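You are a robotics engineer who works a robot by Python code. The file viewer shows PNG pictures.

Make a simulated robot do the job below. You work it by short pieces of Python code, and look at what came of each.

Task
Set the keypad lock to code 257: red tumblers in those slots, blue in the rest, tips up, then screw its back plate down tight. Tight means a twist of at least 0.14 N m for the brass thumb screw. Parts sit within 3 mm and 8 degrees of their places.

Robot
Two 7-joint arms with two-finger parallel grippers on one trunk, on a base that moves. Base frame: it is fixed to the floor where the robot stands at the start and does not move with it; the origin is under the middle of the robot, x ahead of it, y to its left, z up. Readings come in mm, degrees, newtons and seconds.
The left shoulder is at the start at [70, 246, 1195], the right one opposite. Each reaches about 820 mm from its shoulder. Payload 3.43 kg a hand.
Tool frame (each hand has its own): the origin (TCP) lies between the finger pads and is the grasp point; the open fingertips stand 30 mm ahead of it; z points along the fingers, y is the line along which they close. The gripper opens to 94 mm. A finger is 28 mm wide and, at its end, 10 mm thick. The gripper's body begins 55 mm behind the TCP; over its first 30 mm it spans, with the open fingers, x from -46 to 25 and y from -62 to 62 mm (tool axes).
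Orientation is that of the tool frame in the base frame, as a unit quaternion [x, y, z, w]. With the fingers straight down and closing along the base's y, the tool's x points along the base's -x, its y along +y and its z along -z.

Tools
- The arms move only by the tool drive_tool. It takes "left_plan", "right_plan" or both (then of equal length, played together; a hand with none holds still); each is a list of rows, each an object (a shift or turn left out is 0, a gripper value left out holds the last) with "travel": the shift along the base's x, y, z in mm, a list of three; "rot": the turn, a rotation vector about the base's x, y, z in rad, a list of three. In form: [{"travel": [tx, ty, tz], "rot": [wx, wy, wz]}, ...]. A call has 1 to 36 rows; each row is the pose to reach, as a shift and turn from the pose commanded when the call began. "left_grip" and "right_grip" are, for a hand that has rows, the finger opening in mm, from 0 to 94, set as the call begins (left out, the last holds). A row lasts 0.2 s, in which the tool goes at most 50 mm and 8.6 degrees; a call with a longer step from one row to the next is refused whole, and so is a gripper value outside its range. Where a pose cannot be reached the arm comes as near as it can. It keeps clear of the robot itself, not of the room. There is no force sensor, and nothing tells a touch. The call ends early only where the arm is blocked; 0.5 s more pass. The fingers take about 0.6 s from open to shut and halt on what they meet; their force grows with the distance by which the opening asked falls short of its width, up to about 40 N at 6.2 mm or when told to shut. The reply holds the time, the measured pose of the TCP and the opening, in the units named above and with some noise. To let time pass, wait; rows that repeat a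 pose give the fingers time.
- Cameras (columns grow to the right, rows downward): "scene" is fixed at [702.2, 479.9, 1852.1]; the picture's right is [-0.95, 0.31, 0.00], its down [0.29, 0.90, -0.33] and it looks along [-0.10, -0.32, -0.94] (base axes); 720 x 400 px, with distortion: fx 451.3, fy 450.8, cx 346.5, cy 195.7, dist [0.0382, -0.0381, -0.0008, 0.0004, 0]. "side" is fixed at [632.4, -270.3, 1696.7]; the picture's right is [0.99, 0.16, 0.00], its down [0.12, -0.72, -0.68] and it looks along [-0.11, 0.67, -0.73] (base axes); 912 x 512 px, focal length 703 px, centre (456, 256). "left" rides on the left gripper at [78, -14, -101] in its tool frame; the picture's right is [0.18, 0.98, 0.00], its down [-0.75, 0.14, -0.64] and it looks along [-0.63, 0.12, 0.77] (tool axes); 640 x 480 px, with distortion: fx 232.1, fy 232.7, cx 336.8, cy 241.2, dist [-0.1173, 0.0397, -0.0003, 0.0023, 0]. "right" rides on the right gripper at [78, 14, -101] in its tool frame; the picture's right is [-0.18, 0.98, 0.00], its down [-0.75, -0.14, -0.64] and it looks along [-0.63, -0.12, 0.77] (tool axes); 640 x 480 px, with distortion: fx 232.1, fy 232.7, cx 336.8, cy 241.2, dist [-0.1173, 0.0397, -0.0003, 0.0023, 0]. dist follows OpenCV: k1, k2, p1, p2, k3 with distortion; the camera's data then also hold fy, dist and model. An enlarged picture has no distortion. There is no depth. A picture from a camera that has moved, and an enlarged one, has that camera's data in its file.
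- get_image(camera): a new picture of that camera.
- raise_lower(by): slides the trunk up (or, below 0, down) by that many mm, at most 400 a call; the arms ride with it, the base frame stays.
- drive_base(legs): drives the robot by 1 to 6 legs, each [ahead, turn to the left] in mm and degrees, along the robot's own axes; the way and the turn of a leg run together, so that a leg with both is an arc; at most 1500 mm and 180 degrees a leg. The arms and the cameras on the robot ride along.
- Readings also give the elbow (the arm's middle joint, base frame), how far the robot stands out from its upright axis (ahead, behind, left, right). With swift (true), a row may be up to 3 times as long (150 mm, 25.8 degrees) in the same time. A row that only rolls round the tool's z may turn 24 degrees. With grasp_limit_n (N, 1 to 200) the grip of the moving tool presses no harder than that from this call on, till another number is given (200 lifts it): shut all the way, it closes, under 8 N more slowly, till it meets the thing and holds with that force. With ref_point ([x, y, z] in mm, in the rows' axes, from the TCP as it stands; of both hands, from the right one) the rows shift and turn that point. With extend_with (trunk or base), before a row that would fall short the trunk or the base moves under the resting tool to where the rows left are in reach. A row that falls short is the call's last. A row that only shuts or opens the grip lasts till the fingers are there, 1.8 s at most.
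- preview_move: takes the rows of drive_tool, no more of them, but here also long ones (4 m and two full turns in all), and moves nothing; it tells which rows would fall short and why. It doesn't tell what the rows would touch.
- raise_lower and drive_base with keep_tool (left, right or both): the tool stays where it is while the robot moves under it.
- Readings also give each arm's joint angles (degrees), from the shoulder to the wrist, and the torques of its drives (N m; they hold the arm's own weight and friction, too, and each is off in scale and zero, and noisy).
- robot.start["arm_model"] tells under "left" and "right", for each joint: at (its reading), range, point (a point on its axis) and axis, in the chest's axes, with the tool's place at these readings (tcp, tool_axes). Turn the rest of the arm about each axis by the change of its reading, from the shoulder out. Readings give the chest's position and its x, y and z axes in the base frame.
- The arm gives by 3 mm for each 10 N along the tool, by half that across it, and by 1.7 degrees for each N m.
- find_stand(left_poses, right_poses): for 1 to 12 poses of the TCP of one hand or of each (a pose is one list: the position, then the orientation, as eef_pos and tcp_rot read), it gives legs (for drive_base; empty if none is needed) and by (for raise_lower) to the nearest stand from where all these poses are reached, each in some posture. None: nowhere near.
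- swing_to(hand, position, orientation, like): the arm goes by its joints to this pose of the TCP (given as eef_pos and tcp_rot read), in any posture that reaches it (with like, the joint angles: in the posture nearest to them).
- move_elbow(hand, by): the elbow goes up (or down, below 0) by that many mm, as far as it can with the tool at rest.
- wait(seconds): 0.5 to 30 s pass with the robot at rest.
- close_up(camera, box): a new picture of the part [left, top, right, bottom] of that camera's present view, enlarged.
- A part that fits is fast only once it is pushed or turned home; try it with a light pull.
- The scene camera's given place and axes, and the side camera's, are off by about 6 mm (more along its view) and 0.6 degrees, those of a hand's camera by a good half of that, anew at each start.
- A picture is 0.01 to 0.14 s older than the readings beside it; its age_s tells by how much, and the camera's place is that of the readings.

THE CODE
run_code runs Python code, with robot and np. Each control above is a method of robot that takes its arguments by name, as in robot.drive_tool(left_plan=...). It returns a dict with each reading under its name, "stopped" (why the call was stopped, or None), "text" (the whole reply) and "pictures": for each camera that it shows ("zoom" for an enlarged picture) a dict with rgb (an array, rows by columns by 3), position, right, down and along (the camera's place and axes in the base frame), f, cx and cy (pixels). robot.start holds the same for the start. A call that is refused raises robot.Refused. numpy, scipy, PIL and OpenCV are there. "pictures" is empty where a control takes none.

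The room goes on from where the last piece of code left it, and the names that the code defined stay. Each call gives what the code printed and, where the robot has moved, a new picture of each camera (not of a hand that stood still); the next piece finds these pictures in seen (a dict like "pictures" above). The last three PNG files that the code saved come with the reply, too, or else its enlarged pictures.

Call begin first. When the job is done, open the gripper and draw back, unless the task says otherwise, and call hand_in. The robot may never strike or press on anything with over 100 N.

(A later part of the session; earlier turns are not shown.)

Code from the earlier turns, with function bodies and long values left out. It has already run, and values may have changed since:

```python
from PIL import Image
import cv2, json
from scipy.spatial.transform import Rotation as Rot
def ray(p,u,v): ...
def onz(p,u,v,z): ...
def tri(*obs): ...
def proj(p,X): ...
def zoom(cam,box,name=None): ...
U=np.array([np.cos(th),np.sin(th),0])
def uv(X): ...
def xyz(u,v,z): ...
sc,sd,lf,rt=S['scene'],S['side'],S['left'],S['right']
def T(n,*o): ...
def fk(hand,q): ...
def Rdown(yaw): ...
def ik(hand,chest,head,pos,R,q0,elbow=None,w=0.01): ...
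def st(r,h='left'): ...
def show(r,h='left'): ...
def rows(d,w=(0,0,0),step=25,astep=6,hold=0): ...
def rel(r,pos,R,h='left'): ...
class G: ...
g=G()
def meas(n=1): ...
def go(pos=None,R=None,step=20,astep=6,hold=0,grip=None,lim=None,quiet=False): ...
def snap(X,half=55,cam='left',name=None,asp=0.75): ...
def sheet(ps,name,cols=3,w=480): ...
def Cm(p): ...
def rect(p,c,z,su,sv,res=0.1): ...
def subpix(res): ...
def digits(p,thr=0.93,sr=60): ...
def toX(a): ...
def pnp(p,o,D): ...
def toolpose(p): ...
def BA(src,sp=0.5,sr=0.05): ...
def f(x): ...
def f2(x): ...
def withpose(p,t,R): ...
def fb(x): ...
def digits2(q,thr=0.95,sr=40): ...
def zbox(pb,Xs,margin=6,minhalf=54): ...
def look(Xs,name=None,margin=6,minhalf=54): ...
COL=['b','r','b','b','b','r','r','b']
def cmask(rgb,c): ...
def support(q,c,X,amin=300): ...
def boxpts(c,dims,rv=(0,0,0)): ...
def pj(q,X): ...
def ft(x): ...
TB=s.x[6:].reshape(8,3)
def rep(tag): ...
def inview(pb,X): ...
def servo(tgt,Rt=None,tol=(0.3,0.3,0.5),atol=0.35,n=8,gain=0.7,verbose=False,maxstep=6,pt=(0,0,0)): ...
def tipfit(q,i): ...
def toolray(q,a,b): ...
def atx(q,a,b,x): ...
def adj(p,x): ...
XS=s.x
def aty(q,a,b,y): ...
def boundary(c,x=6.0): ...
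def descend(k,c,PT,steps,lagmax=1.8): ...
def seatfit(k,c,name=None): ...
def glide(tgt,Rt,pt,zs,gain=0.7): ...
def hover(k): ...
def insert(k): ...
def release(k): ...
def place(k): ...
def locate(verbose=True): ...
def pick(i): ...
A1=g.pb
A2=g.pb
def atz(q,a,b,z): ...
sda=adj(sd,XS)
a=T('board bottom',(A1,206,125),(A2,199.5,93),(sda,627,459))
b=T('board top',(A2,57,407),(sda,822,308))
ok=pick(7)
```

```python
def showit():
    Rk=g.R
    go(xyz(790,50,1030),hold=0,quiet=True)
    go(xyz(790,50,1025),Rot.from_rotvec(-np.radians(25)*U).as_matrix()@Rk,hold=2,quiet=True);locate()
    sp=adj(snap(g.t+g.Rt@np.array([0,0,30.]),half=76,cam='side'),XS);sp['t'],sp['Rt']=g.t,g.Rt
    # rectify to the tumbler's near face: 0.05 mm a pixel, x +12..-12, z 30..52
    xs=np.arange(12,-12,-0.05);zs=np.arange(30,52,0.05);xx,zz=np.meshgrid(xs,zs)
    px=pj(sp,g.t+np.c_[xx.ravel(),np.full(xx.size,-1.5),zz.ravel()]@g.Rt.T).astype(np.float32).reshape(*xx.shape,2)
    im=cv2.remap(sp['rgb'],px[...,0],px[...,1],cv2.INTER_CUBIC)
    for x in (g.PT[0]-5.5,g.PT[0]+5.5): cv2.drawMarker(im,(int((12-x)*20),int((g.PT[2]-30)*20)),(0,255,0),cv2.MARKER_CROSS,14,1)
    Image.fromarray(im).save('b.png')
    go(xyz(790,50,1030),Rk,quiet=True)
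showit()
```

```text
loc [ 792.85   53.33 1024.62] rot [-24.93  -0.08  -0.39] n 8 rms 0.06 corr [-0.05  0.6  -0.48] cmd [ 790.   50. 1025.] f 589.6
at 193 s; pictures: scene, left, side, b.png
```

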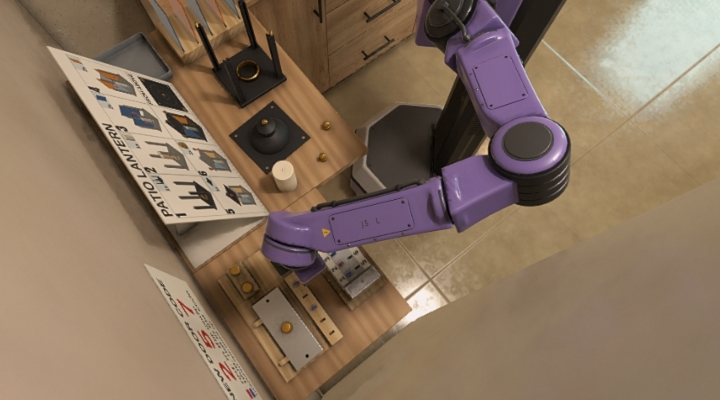

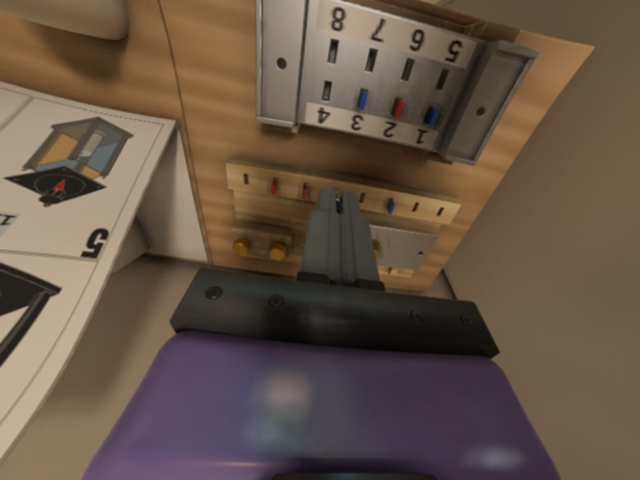

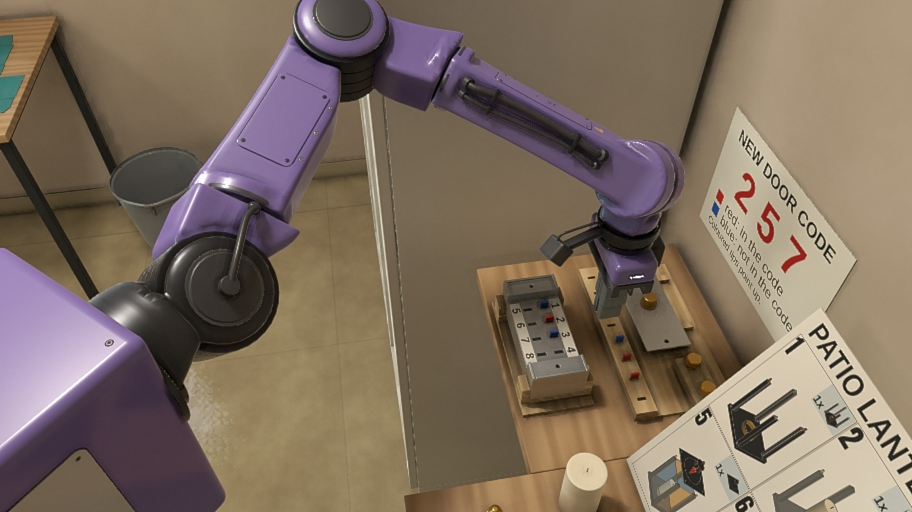

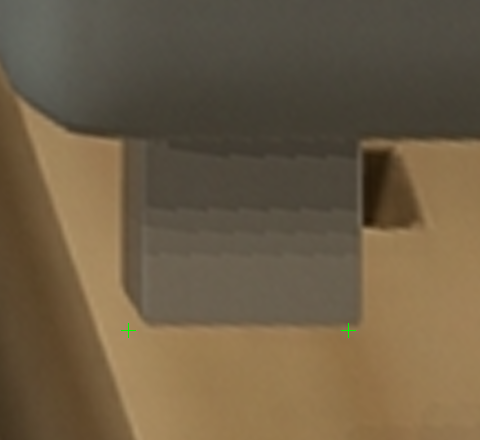

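```python
g.PT=np.array([-0.55,0.1,46.3])
print(place(4))
```

```text
hover err [0.48 0.56 2.43]
  hover err [ 0.41 -0.18  2.69]
  in [-0.45 -0.17 -0.06] lag -0.75 bnd 31.35
  in [-0.13 -0.39 -1.2 ] lag 0.11 bnd 31.35
  in [-0.26  0.03 -4.29] lag -0.98 bnd 31.35
  in [-0.22  0.17 -5.46] lag -0.15 bnd 31.35
  in [-0.07  0.18 -8.67] lag -1.36 bnd 31.35
  in [ 0.19  0.21 -9.86] lag -0.55 bnd 31.35
  in [  0.44   0.3  -12.26] lag -0.96 bnd 31.35
  in [  0.57   0.33 -12.97] lag -0.66 bnd 31.45
True
at 210 s; pictures: scene, left, side, a.png, c.png
```

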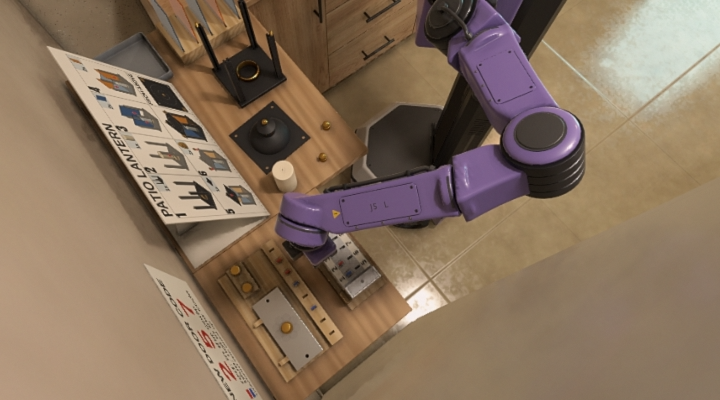

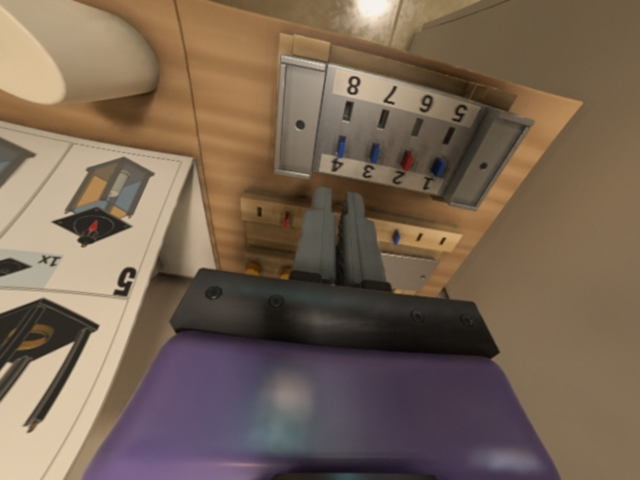

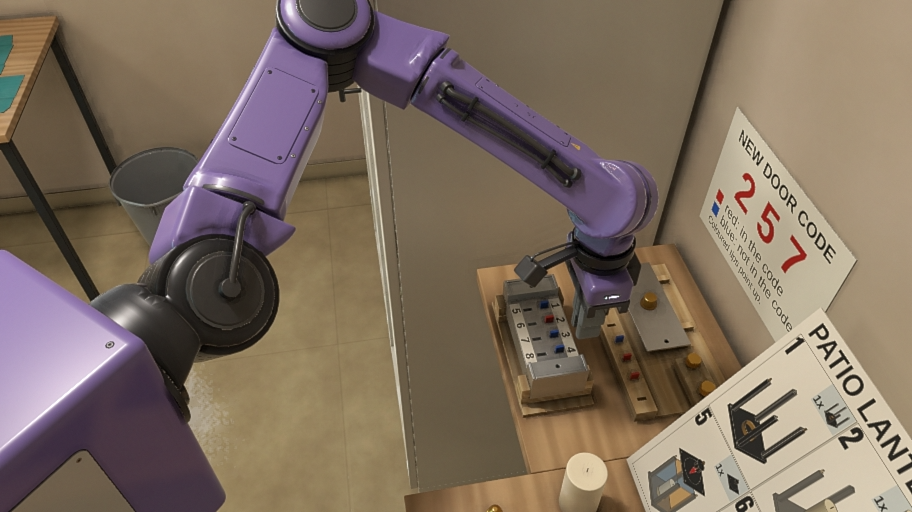

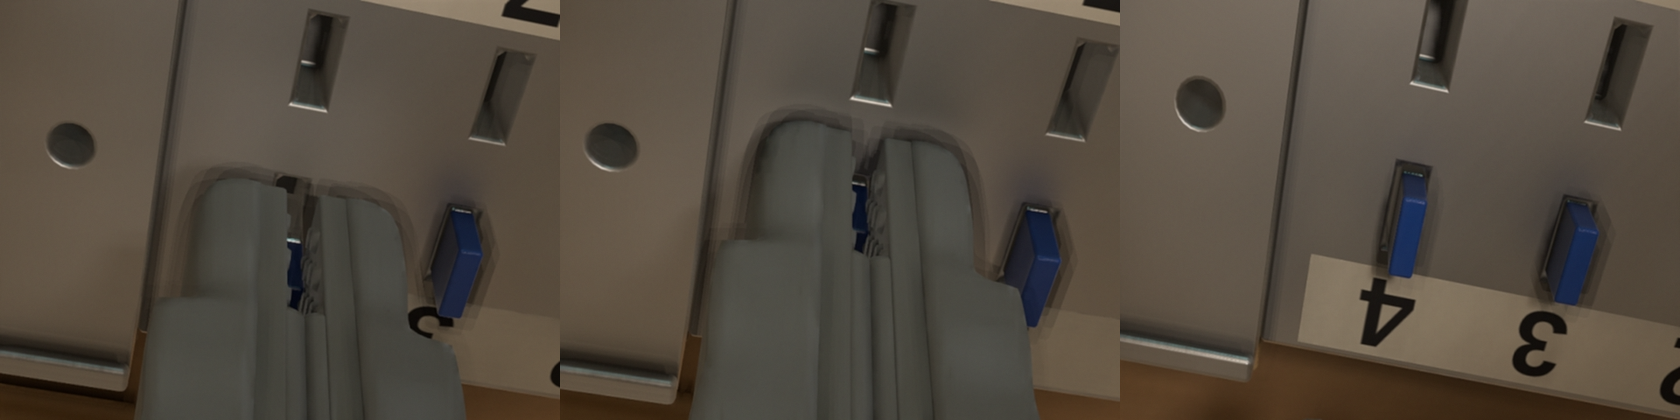

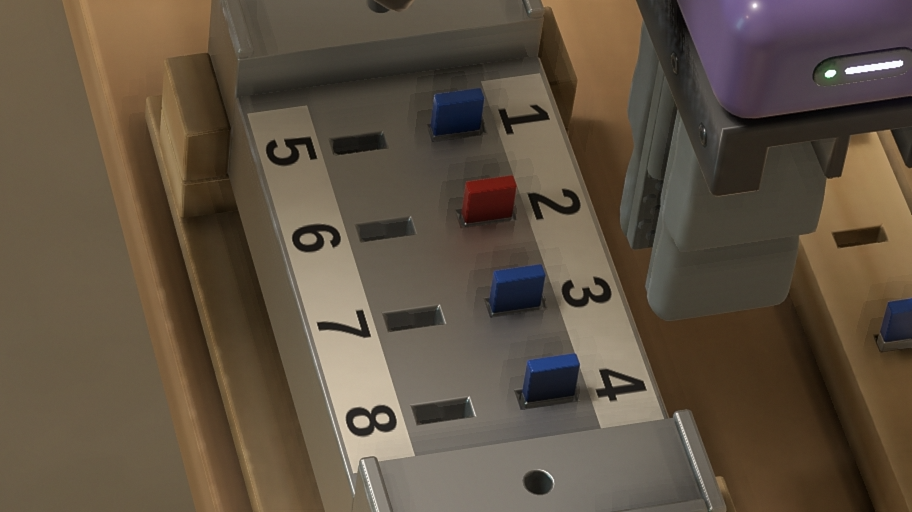

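```python
def pick(i,du=-1.5):
    g.skip=None
    if g.p[2]<1005: go(np.r_[g.p[:2],1010],quiet=True)
    go(xyz(TB[i,0]-2+du,TB[i,1]-1,1010),grip=12,quiet=True)
    go(g.p+[0,0,-28],hold=1,quiet=True)
    R0=Rdown(-0.15)
    assert glide(TB[i]+[du,0,0],R0,(0,0,0),[975,968])
    locate();x,res=tipfit(look(toX(TB[i])),i);print('tip',x,res,'map',TB[i]);assert np.abs(x-TB[i,:2]).max()<1 and res<3
    assert glide(x+[du,0],R0,(0,0,0),[961,956.5,953.5])
    assert servo([x[0]+du,x[1],953.3],R0,tol=(0.7,0.4,0.7),atol=0.5)
    g.skip=i;locate(False)
    x,res=tipfit(look(toX(TB[i])),i)
    go(grip=0,lim=15,hold=5,quiet=True);locate();assert g.ok
    top=g.Rt.T@(toX([x[0],x[1],930.5])-g.t);print('top in tool',top,'grip',g.r['left_grip_width'])
    assert 2<g.r['left_grip_width']<3.6
    g.inrack.remove(i)
    g.PT=np.array([top[0]-0.2,0.1,top[2]+23.6])
    b1,q1=boundary(COL[i])
    go(g.p+[0,0,15],step=3,quiet=True);go(g.p+[0,0,45],step=12,quiet=True);locate(False)
    b2,q2=boundary(COL[i]);pred=-101.5+(top[2]+10.2+101.5)*(81.18-6)/(81.18-g.PT[0]-5.5)
    g.PT[0]+=0.5*(b2-pred)
    print('boundary shut',b1,'lifted',b2,'pred',round(pred,2),'PT',g.PT,'grip',g.r['left_grip_width']);show(g.r)
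    g.c=COL[i];sheet([q1,q2],'b.png',cols=2,w=560);return abs(b2-pred)<1.3 and abs(b2-b1)<0.6
ok=pick(6);print(ok)
if ok: print(place(7))
```

```text
loc [823.06  -3.35 968.73] rot [ 0.22 -0.02 -0.08] n 4 rms 0.02 corr [-0.67 -0.71 -0.15] cmd [820.83  -5.11 967.37] f 739.0
tip [825.13  -3.13] 2.27546807945248 map [825.06  -3.17 930.5 ]
  servo 0 err [-0.48  0.38  0.56] ang [-0.22  0.02 -0.07] ok
loc [824.39  -3.32 952.4 ] rot [-0.02  0.22 -0.07] n 3 rms 0.02 corr [-0.59 -0.72  0.4 ] cmd [821.03  -5.16 952.89] f 828.0
top in tool [-0.74  0.28 21.9 ] grip 2.6
boundary shut 29.95 lifted 29.65 pred 29.59 PT [-0.91  0.1  45.5 ] grip 2.6
left t 221.3 uvz [ 823.13   -3.25 1011.7 ] rot [ 0.02  0.11 -0.05] grip 2.6 q [41.7, 104.7, 121.7, 95.8, -54.5, -87.7, 61.8] elb [ 545.  160. 1294.] stop None
True
  hover err [-0.6  -0.05  2.53]
  hover err [-0.15  0.02  2.84]
  in [ 0.89  0.17 -0.18] lag -1.02 bnd 29.6
  in [ 0.21  0.08 -1.11] lag 0.05 bnd 29.6
  in [ 0.09  0.04 -3.19] lag -0.03 bnd 29.6
  in [ 0.1  -0.16 -5.19] lag -0.03 bnd 29.65
  in [-0.3   0.29 -7.32] lag -0.16 bnd 29.6
  in [-0.35  0.38 -8.21] lag 0.95 bnd 29.65
  in [  0.13   0.11 -12.21] lag -1.06 bnd 29.7
  in [  0.11   0.21 -12.53] lag -0.38 bnd 29.7
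True
at 240 s; pictures: scene, left, side, b.png, a.png, c.png
```

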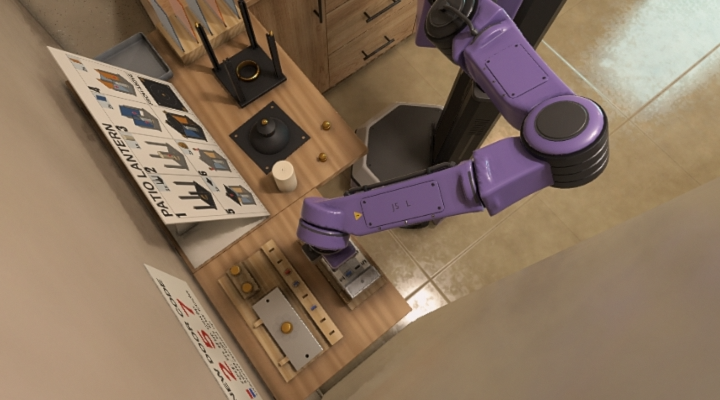

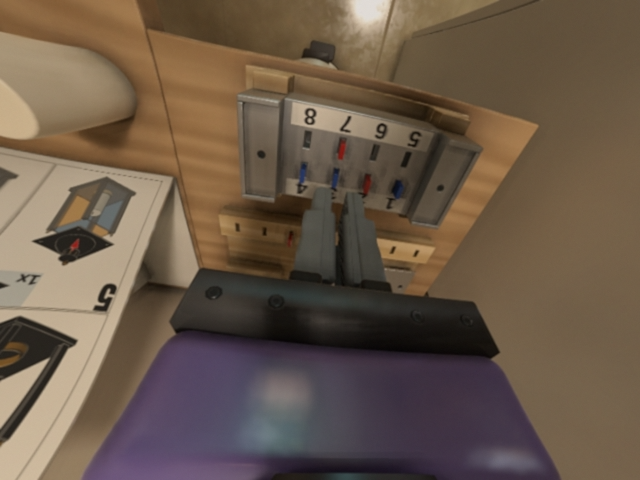

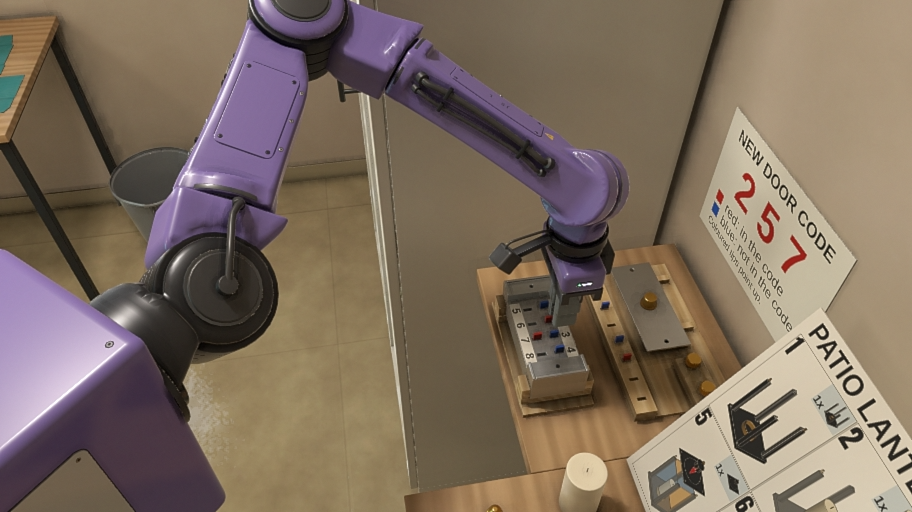

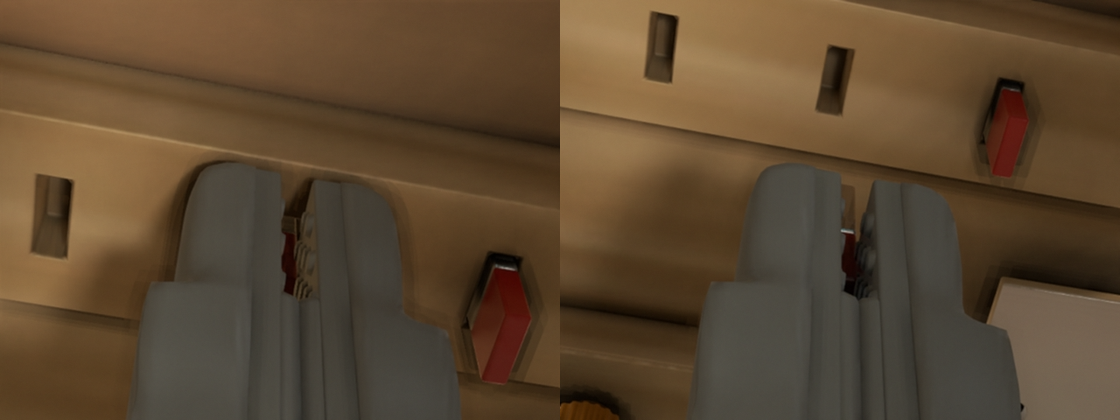

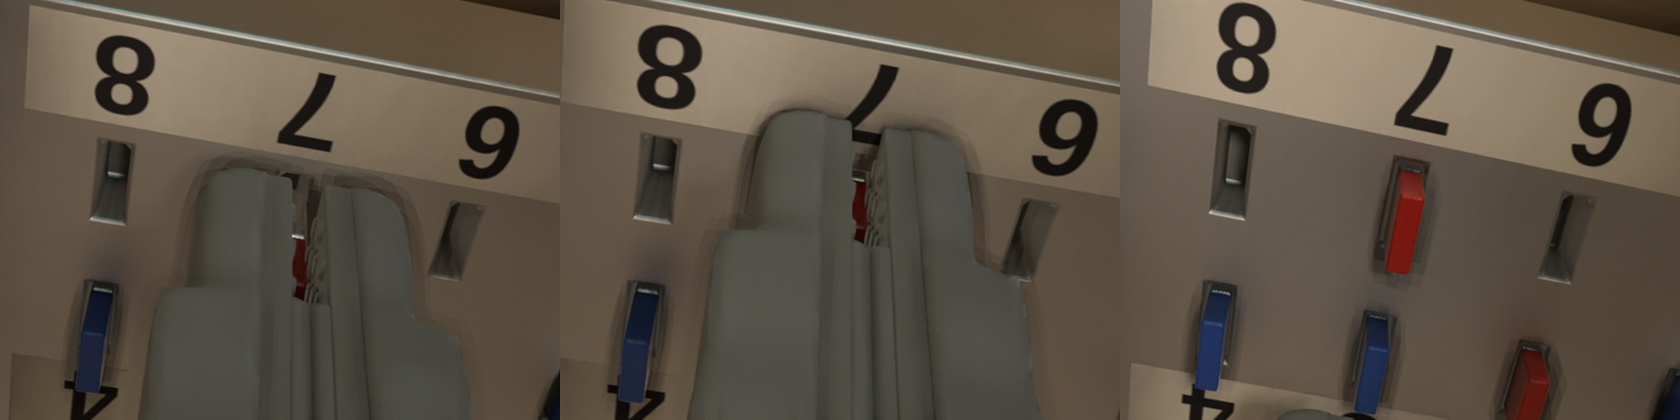

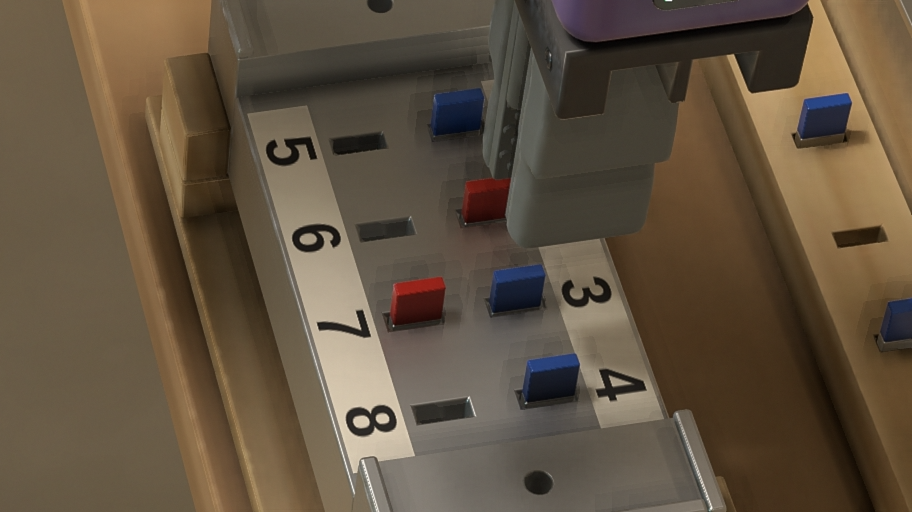

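```python
ok=pick(2);print(ok)
if ok: print(place(6))
```

```text
loc [824.14 116.94 968.2 ] rot [ 0.1  -0.09 -0.18] n 2 rms 0.0 corr [-0.93 -0.11  0.55] cmd [821.04 115.15 967.86] f 785.4
tip [825.38 117.22] 0.7839364282395991 map [825.44 117.43 930.5 ]
  servo 0 err [-0.06 -0.09 -0.31] ang [-0.19  0.12 -0.01] ok
loc [823.64 116.82 952.99] rot [ 0.08 -0.03 -0.13] n 2 rms 0.03 corr [-1.46 -0.03  0.42] cmd [821.38 115.48 953.11] f 692.8
top in tool [-1.69  0.59 22.49] grip 2.7
boundary shut 29.8 lifted 29.9 pred 28.55 PT [-1.22  0.1  46.09] grip 2.7
left t 251.1 uvz [ 823.46  116.61 1014.6 ] rot [ 0.23 -0.04 -0.16] grip 2.7 q [49.0, 113.3, 107.5, 88.0, -49.4, -83.2, 41.3] elb [ 513.  185. 1308.] stop None
False
at 251 s; pictures: scene, left, side, b.png
```

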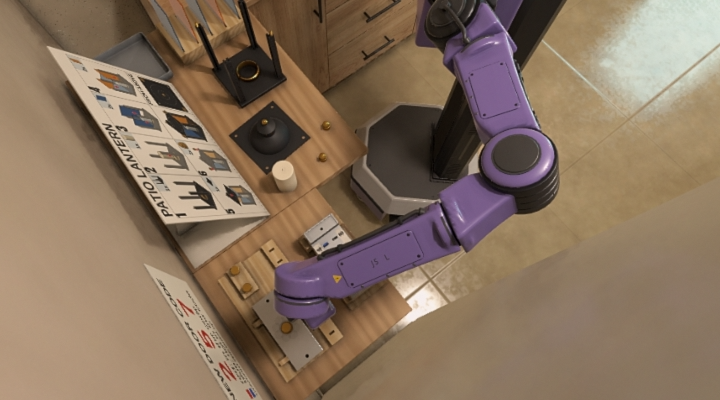

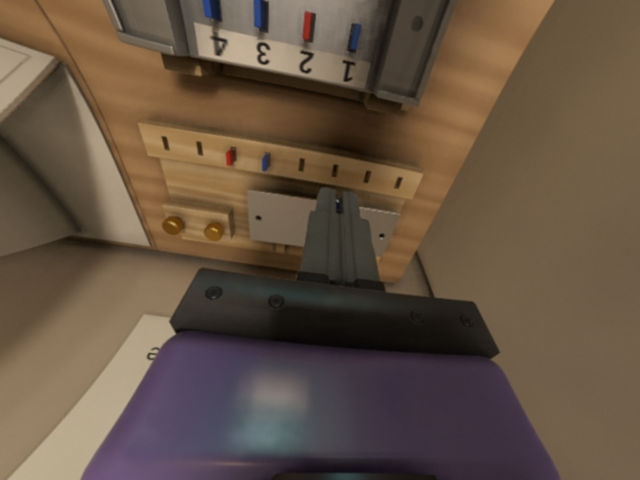

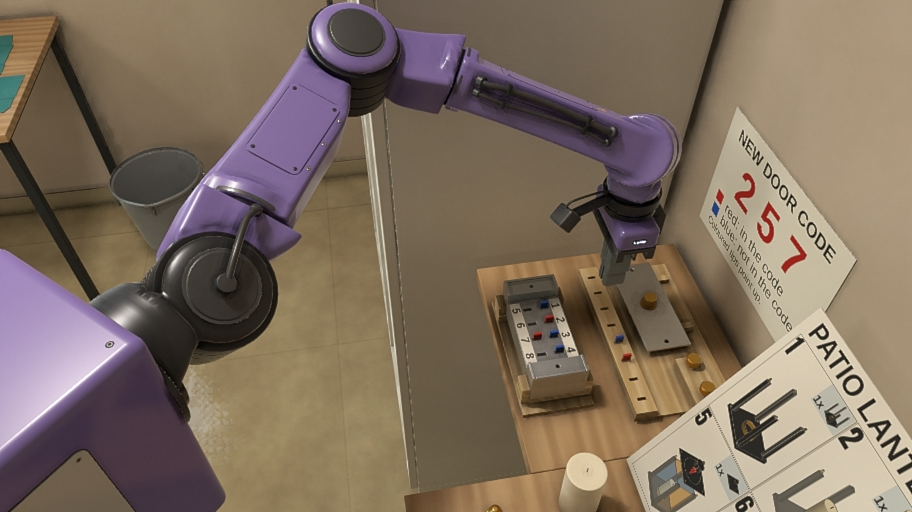

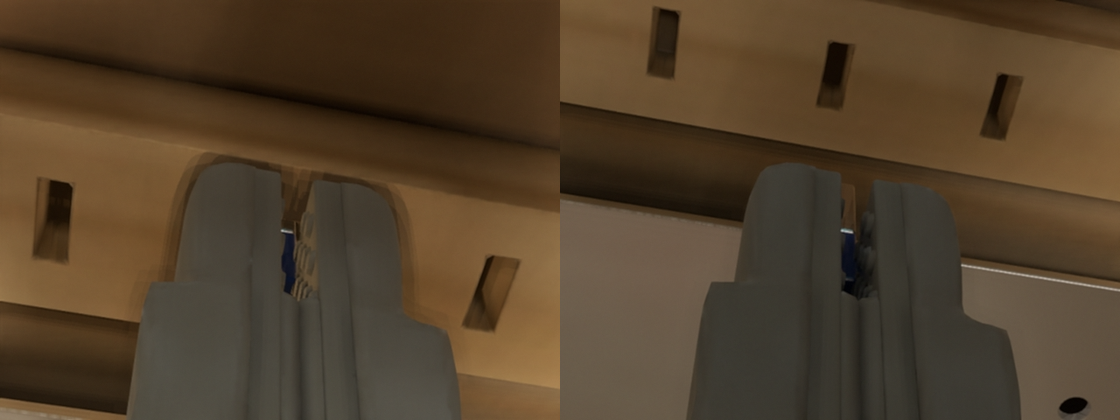

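```python
showit()
```

```text
loc [ 792.94   51.48 1025.75] rot [-25.02  -0.12  -0.2 ] n 8 rms 0.06 corr [ 1.17  0.02 -0.1 ] cmd [ 790.   50. 1025.] f 593.6
at 256 s; pictures: scene, left, side, b.png
```

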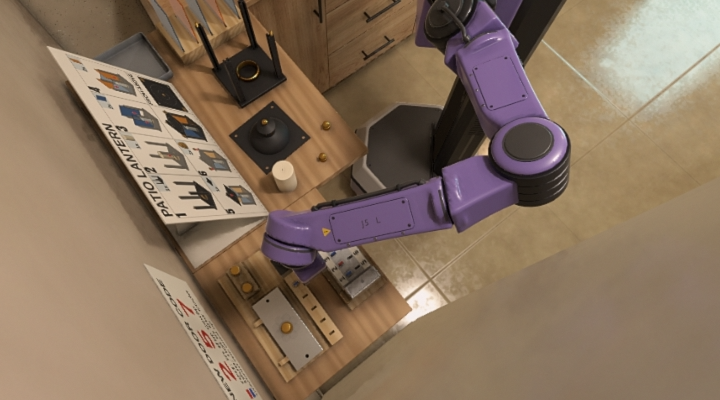

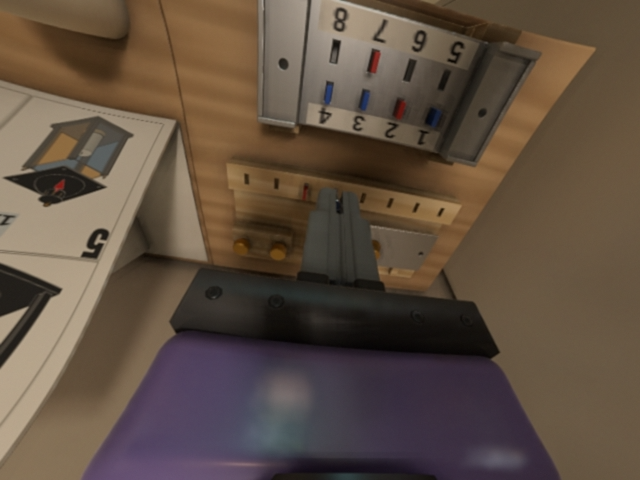

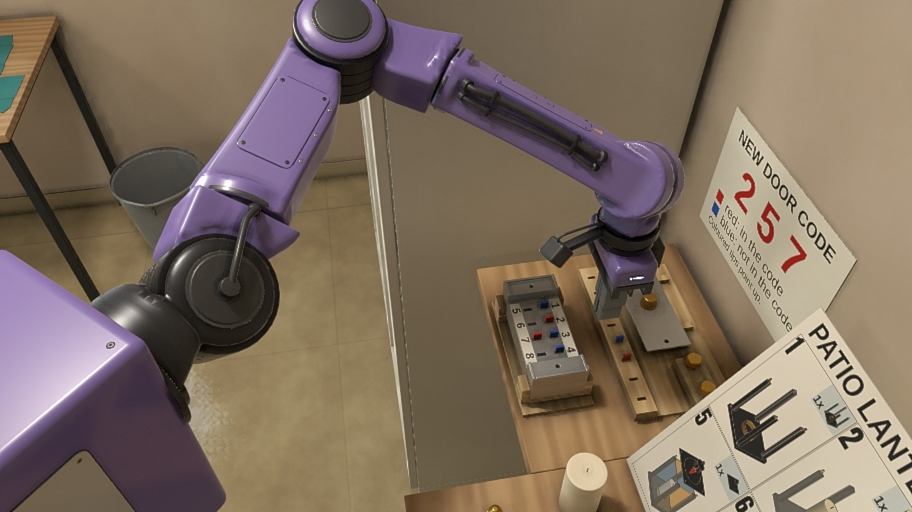

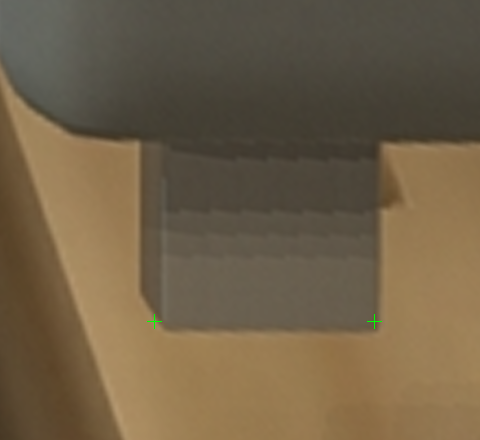

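```python
g.PT=np.array([-1.45,0.1,46.4]);print(place(6))
```

```text
hover err [ 0.62 -0.26  2.14]
  hover err [-0.53 -0.45  3.46]
  hover err [ 0.17 -0.02  3.16]
  in [0.5  0.12 0.7 ] lag -0.46 bnd 30.05
  in [-0.64  0.15 -0.89] lag -0.05 bnd 30.05
  in [ 0.38 -0.21 -3.36] lag -0.52 bnd 30.05
  in [ 0.43 -0.14 -4.33] lag 0.51 bnd 30.05
  in [ 0.14 -0.23 -6.24] lag 0.59 bnd 30.05
  in [ 0.15 -0.23 -8.33] lag 0.51 bnd 29.95
  in [  0.44  -0.22 -10.75] lag 0.09 bnd 30.0
  in [ -0.15   0.24 -11.83] lag 0.01 bnd 30.0
  in [ -0.35   0.   -12.79] lag 0.05 bnd 30.05
True
at 277 s; pictures: scene, left, side, a.png, c.png
```

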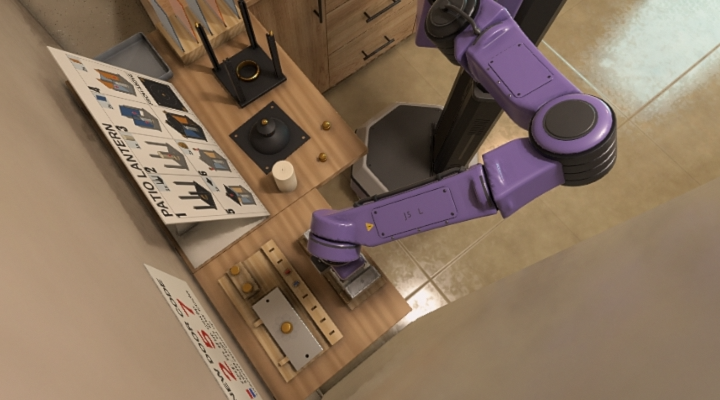

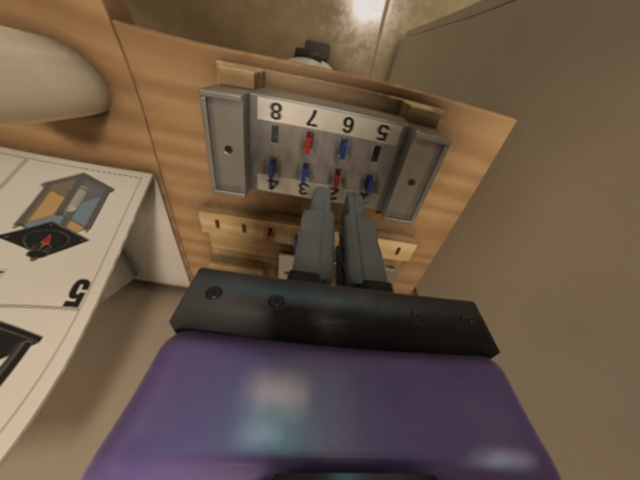

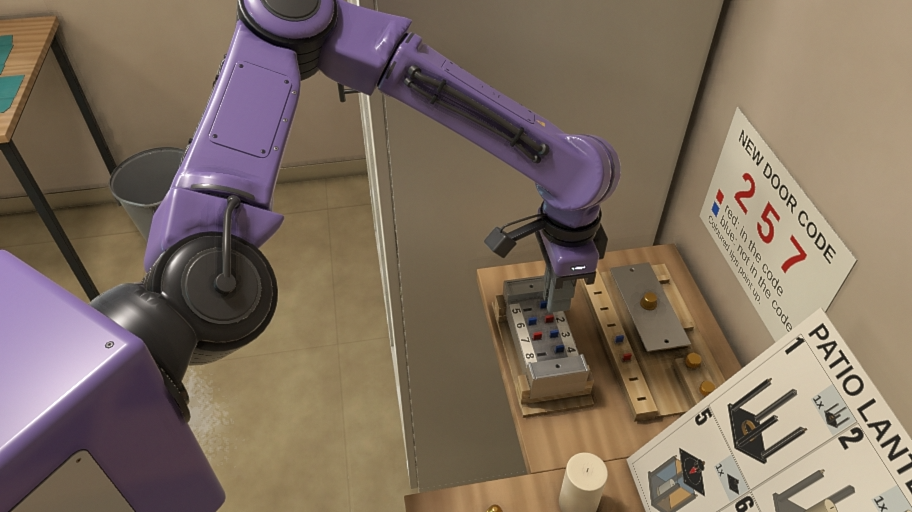

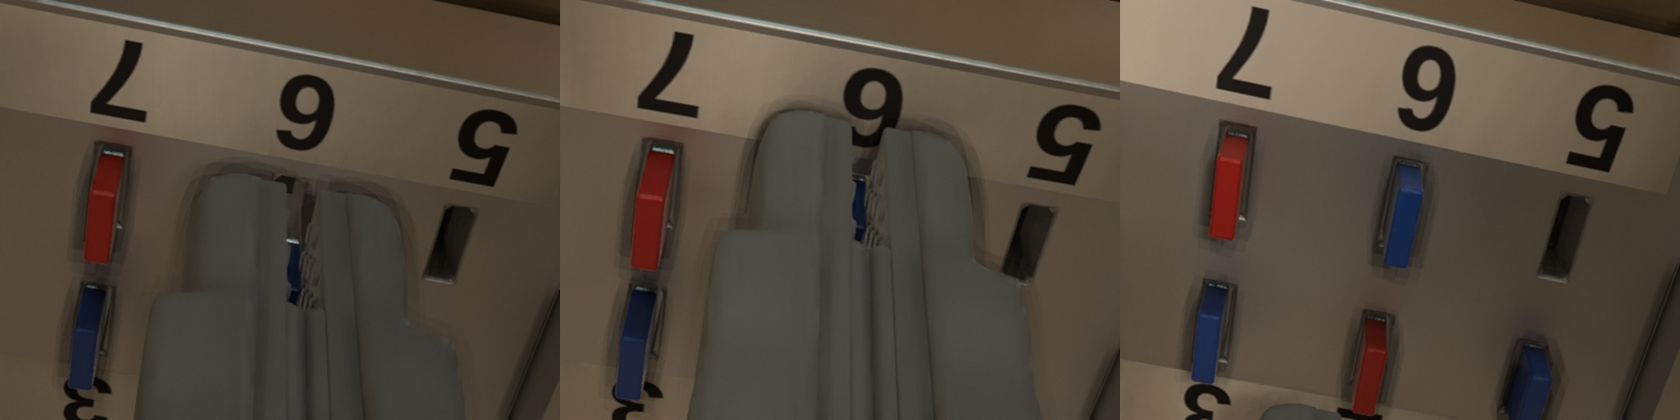

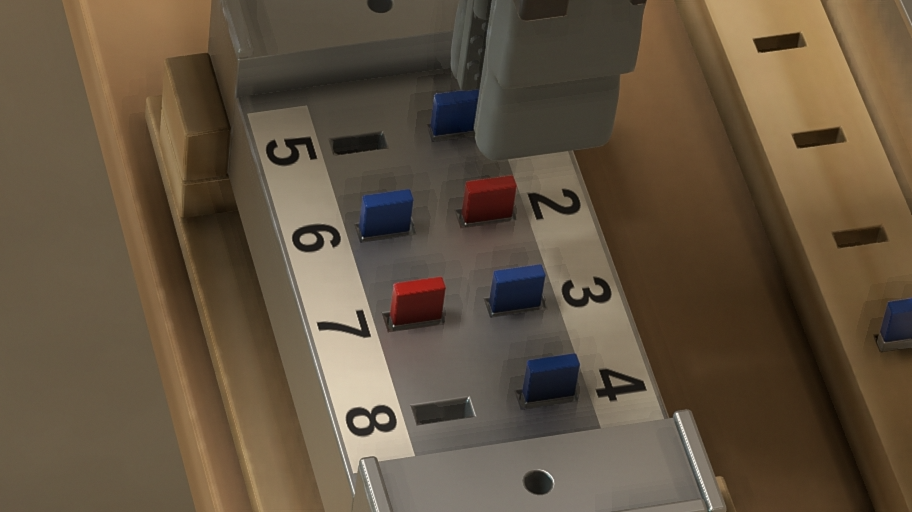

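```python
ok=pick(5);print(ok)
if ok: print(place(5))
else: showit()
```

```text
loc [823.19  27.22 967.49] rot [-0.18  0.1  -0.22] n 4 rms 0.01 corr [-0.21 -0.68 -0.43] cmd [820.87  26.18 967.23] f 688.7
tip [824.97  26.94] 3.121362466782614 map [825.06  27.01 930.5 ]
Traceback (most recent call last):
  File "code46", line 2, in <module>
    ok=pick(5);print(ok)
  File "code42", line 9, in pick
    locate();x,res=tipfit(look(toX(TB[i])),i);print('tip',x,res,'map',TB[i]);assert np.abs(x-TB[i,:2]).max()<1 and res<3
                                                                                    ^^^^^^^^^^^^^^^^^^^^^^^^^^^^^^^^^^^^
AssertionError
at 281 s; pictures: scene, left, side, 1016_zoom.png, 1019_zoom.png, 1020_zoom.png
```

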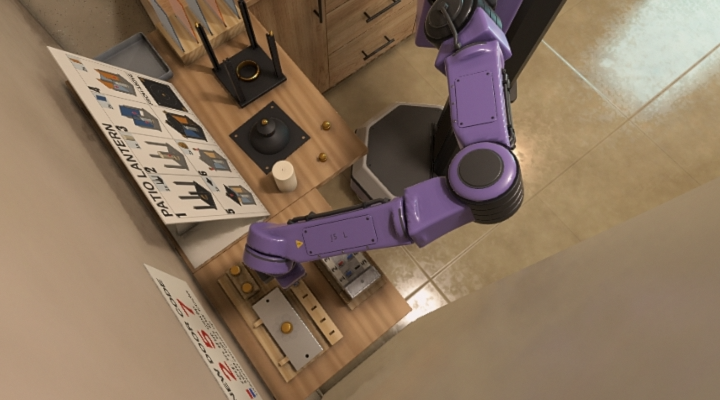

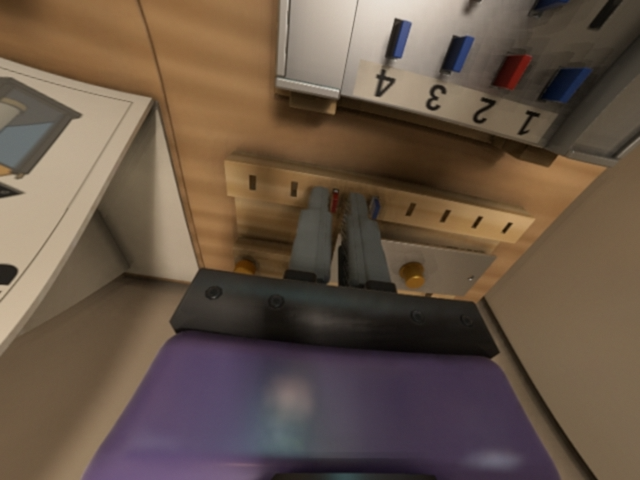

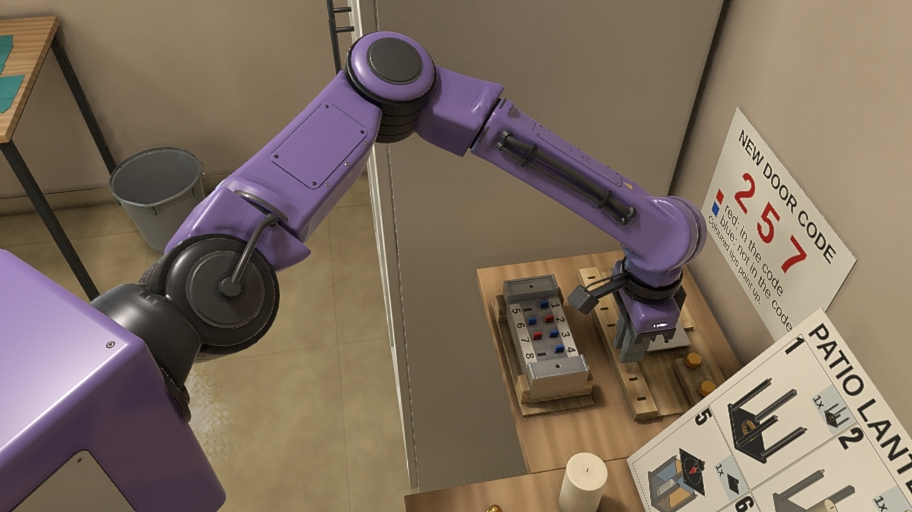

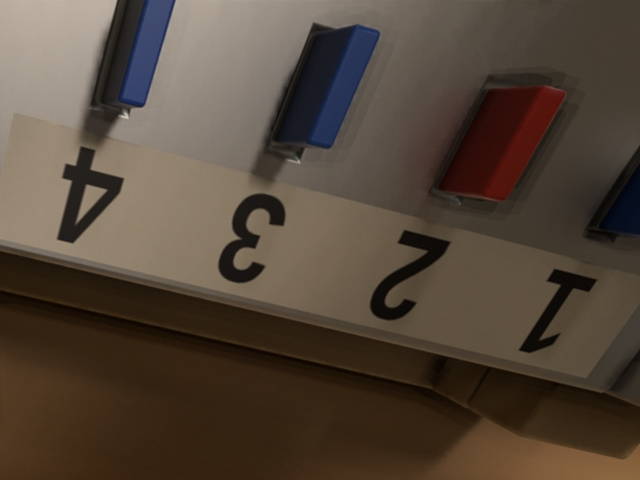

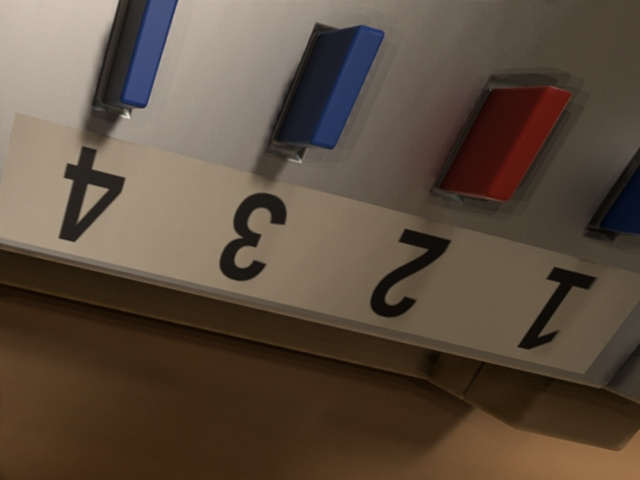

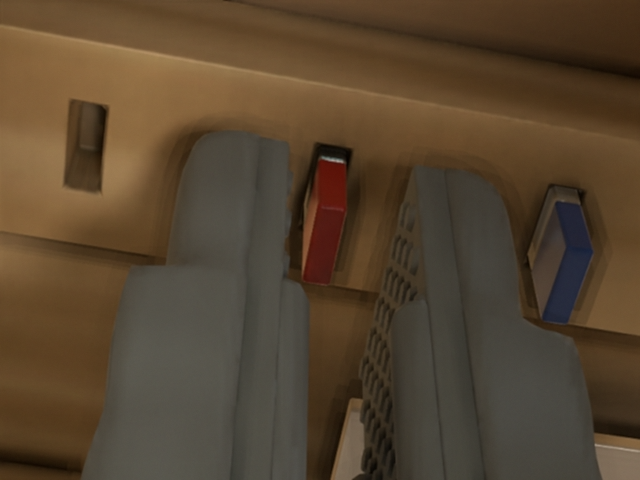

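```python
def pick(i,du=-1.5,start=True):
    g.skip=None;R0=Rdown(-0.15)
    if start:
        if g.p[2]<1005: go(np.r_[g.p[:2],1010],quiet=True)
        go(xyz(TB[i,0]-2+du,TB[i,1]-1,1010),grip=12,quiet=True)
        go(g.p+[0,0,-28],hold=1,quiet=True)
        assert glide(TB[i]+[du,0,0],R0,(0,0,0),[975,968])
    locate();x,res=tipfit(look(toX(TB[i])),i);print('tip',x,res,'map',TB[i]);assert np.abs(x-TB[i,:2]).max()<1 and res<5
    assert glide(x+[du,0],R0,(0,0,0),[961,956.5,953.5])
    assert servo([x[0]+du,x[1],953.3],R0,tol=(0.7,0.4,0.7),atol=0.5)
    g.skip=i;locate(False)
    x,res=tipfit(look(toX(TB[i])),i)
    go(grip=0,lim=15,hold=5,quiet=True);locate();assert g.ok
    top=g.Rt.T@(toX([x[0],x[1],930.5])-g.t);print('top in tool',top,'grip',g.r['left_grip_width'])
    assert 2<g.r['left_grip_width']<3.6
    g.inrack.remove(i)
    g.PT=np.array([top[0]-0.2,0.1,top[2]+23.7])
    b1,q1=boundary(COL[i])
    go(g.p+[0,0,15],step=3,quiet=True);go(g.p+[0,0,45],step=12,quiet=True);locate(False)
    b2,q2=boundary(COL[i]);pred=-101.5+(top[2]+10.2+101.5)*(81.18-6)/(81.18-g.PT[0]-5.5)
    g.PT[0]+=0.45*(b2-pred)
    print('boundary shut',b1,'lifted',b2,'pred',round(pred,2),'PT',g.PT,'grip',g.r['left_grip_width']);show(g.r)
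    g.c=COL[i];sheet([q1,q2],'a.png',cols=2,w=560);return abs(b2-pred)<1.5 and abs(b2-b1)<0.6
print(pick(5,start=False));showit()
```

```text
loc [823.19  27.22 967.49] rot [-0.18  0.1  -0.22] n 4 rms 0.01 corr [-0.21 -0.68 -0.43] cmd [820.87  26.18 967.23] f 688.7
tip [824.95  26.93] 3.165752387916939 map [825.06  27.01 930.5 ]
  servo 1 err [0.38 0.11 0.61] ang [ 0.2  -0.01  0.05] ok
loc [823.    27.18 952.59] rot [-0.22  0.02 -0.2 ] n 4 rms 0.02 corr [-0.1  -1.41  1.06] cmd [820.73  25.86 953.8 ] f 616.9
top in tool [-2.   -0.01 22.09] grip 2.5
boundary shut 27.75 lifted 27.5 pred 27.66 PT [-2.27  0.1  45.79] grip 2.5
left t 288.3 uvz [ 823.75   26.97 1013.4 ] rot [-0.23  0.04 -0.27] grip 2.5 q [44.4, 107.7, 117.3, 94.6, -53.1, -86.2, 56.4] elb [ 535.  170. 1295.] stop None
True
loc [ 793.11   52.73 1024.44] rot [-25.2   -0.23  -0.25] n 8 rms 0.06 corr [ 0.22  0.49 -0.48] cmd [ 790.   50. 1025.] f 583.4
at 293 s; pictures: scene, left, side, a.png, b.png
```

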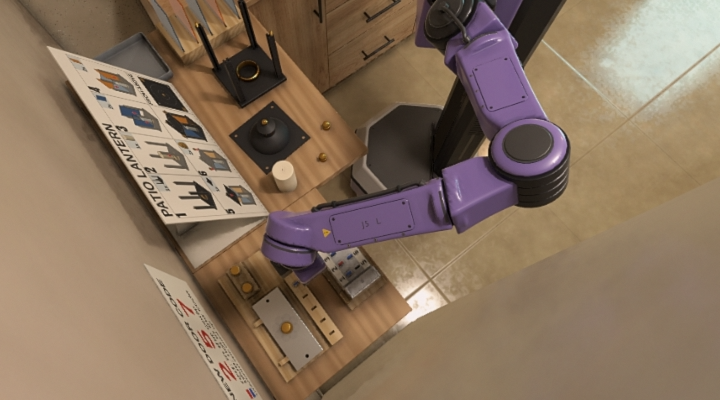

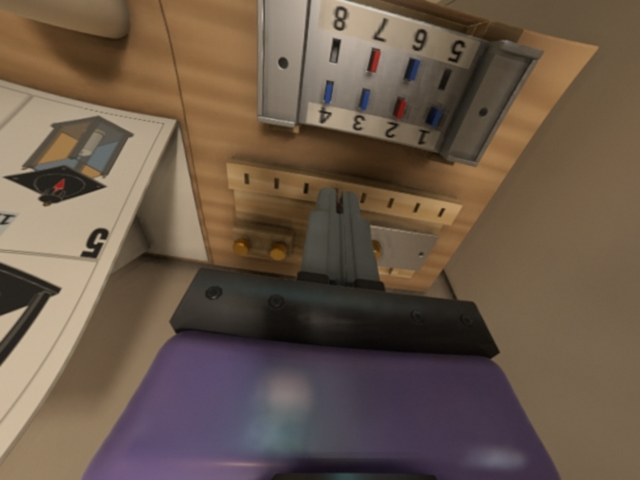

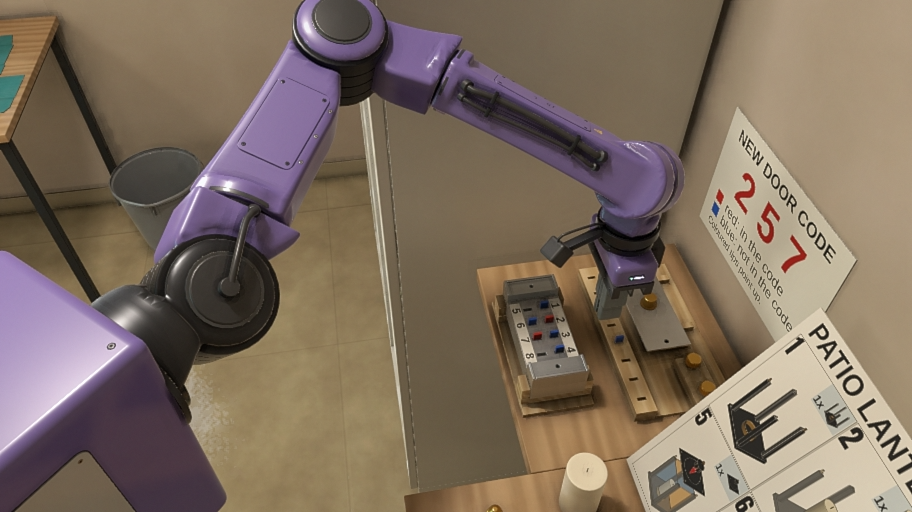

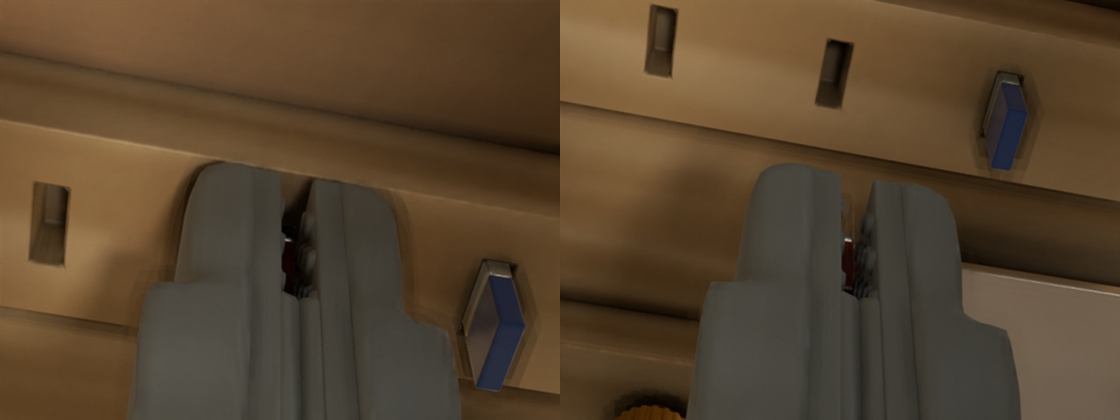

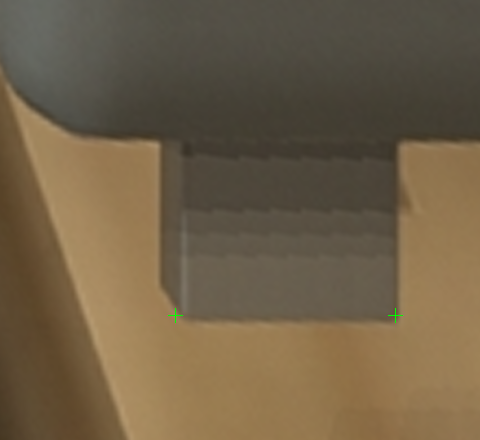

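```python
g.PT+=[-0.1,0,0.2];print(place(5))
```

```text
hover err [-0.8  -0.15  1.94]
  hover err [-0.25  0.27  1.56]
  in [-0.22  0.42  0.54] lag 0.99 bnd 27.7
  in [-0.21  0.07 -2.3 ] lag 0.14 bnd 27.7
  in [ 0.23 -0.12 -3.26] lag 1.19 bnd 27.7
  in [ 0.33 -0.14 -5.34] lag 1.1 bnd 27.7
  in [ 0.31 -0.13 -7.16] lag 1.29 bnd 27.7
  in [ 0.34 -0.16 -8.34] lag 2.11 bnd 27.7
  in [  0.31  -0.1  -11.43] lag 1.02 bnd 27.7
  in [  0.21  -0.02 -12.52] lag 0.92 bnd 27.7
True
at 311 s; pictures: scene, left, side, a.png, c.png
```

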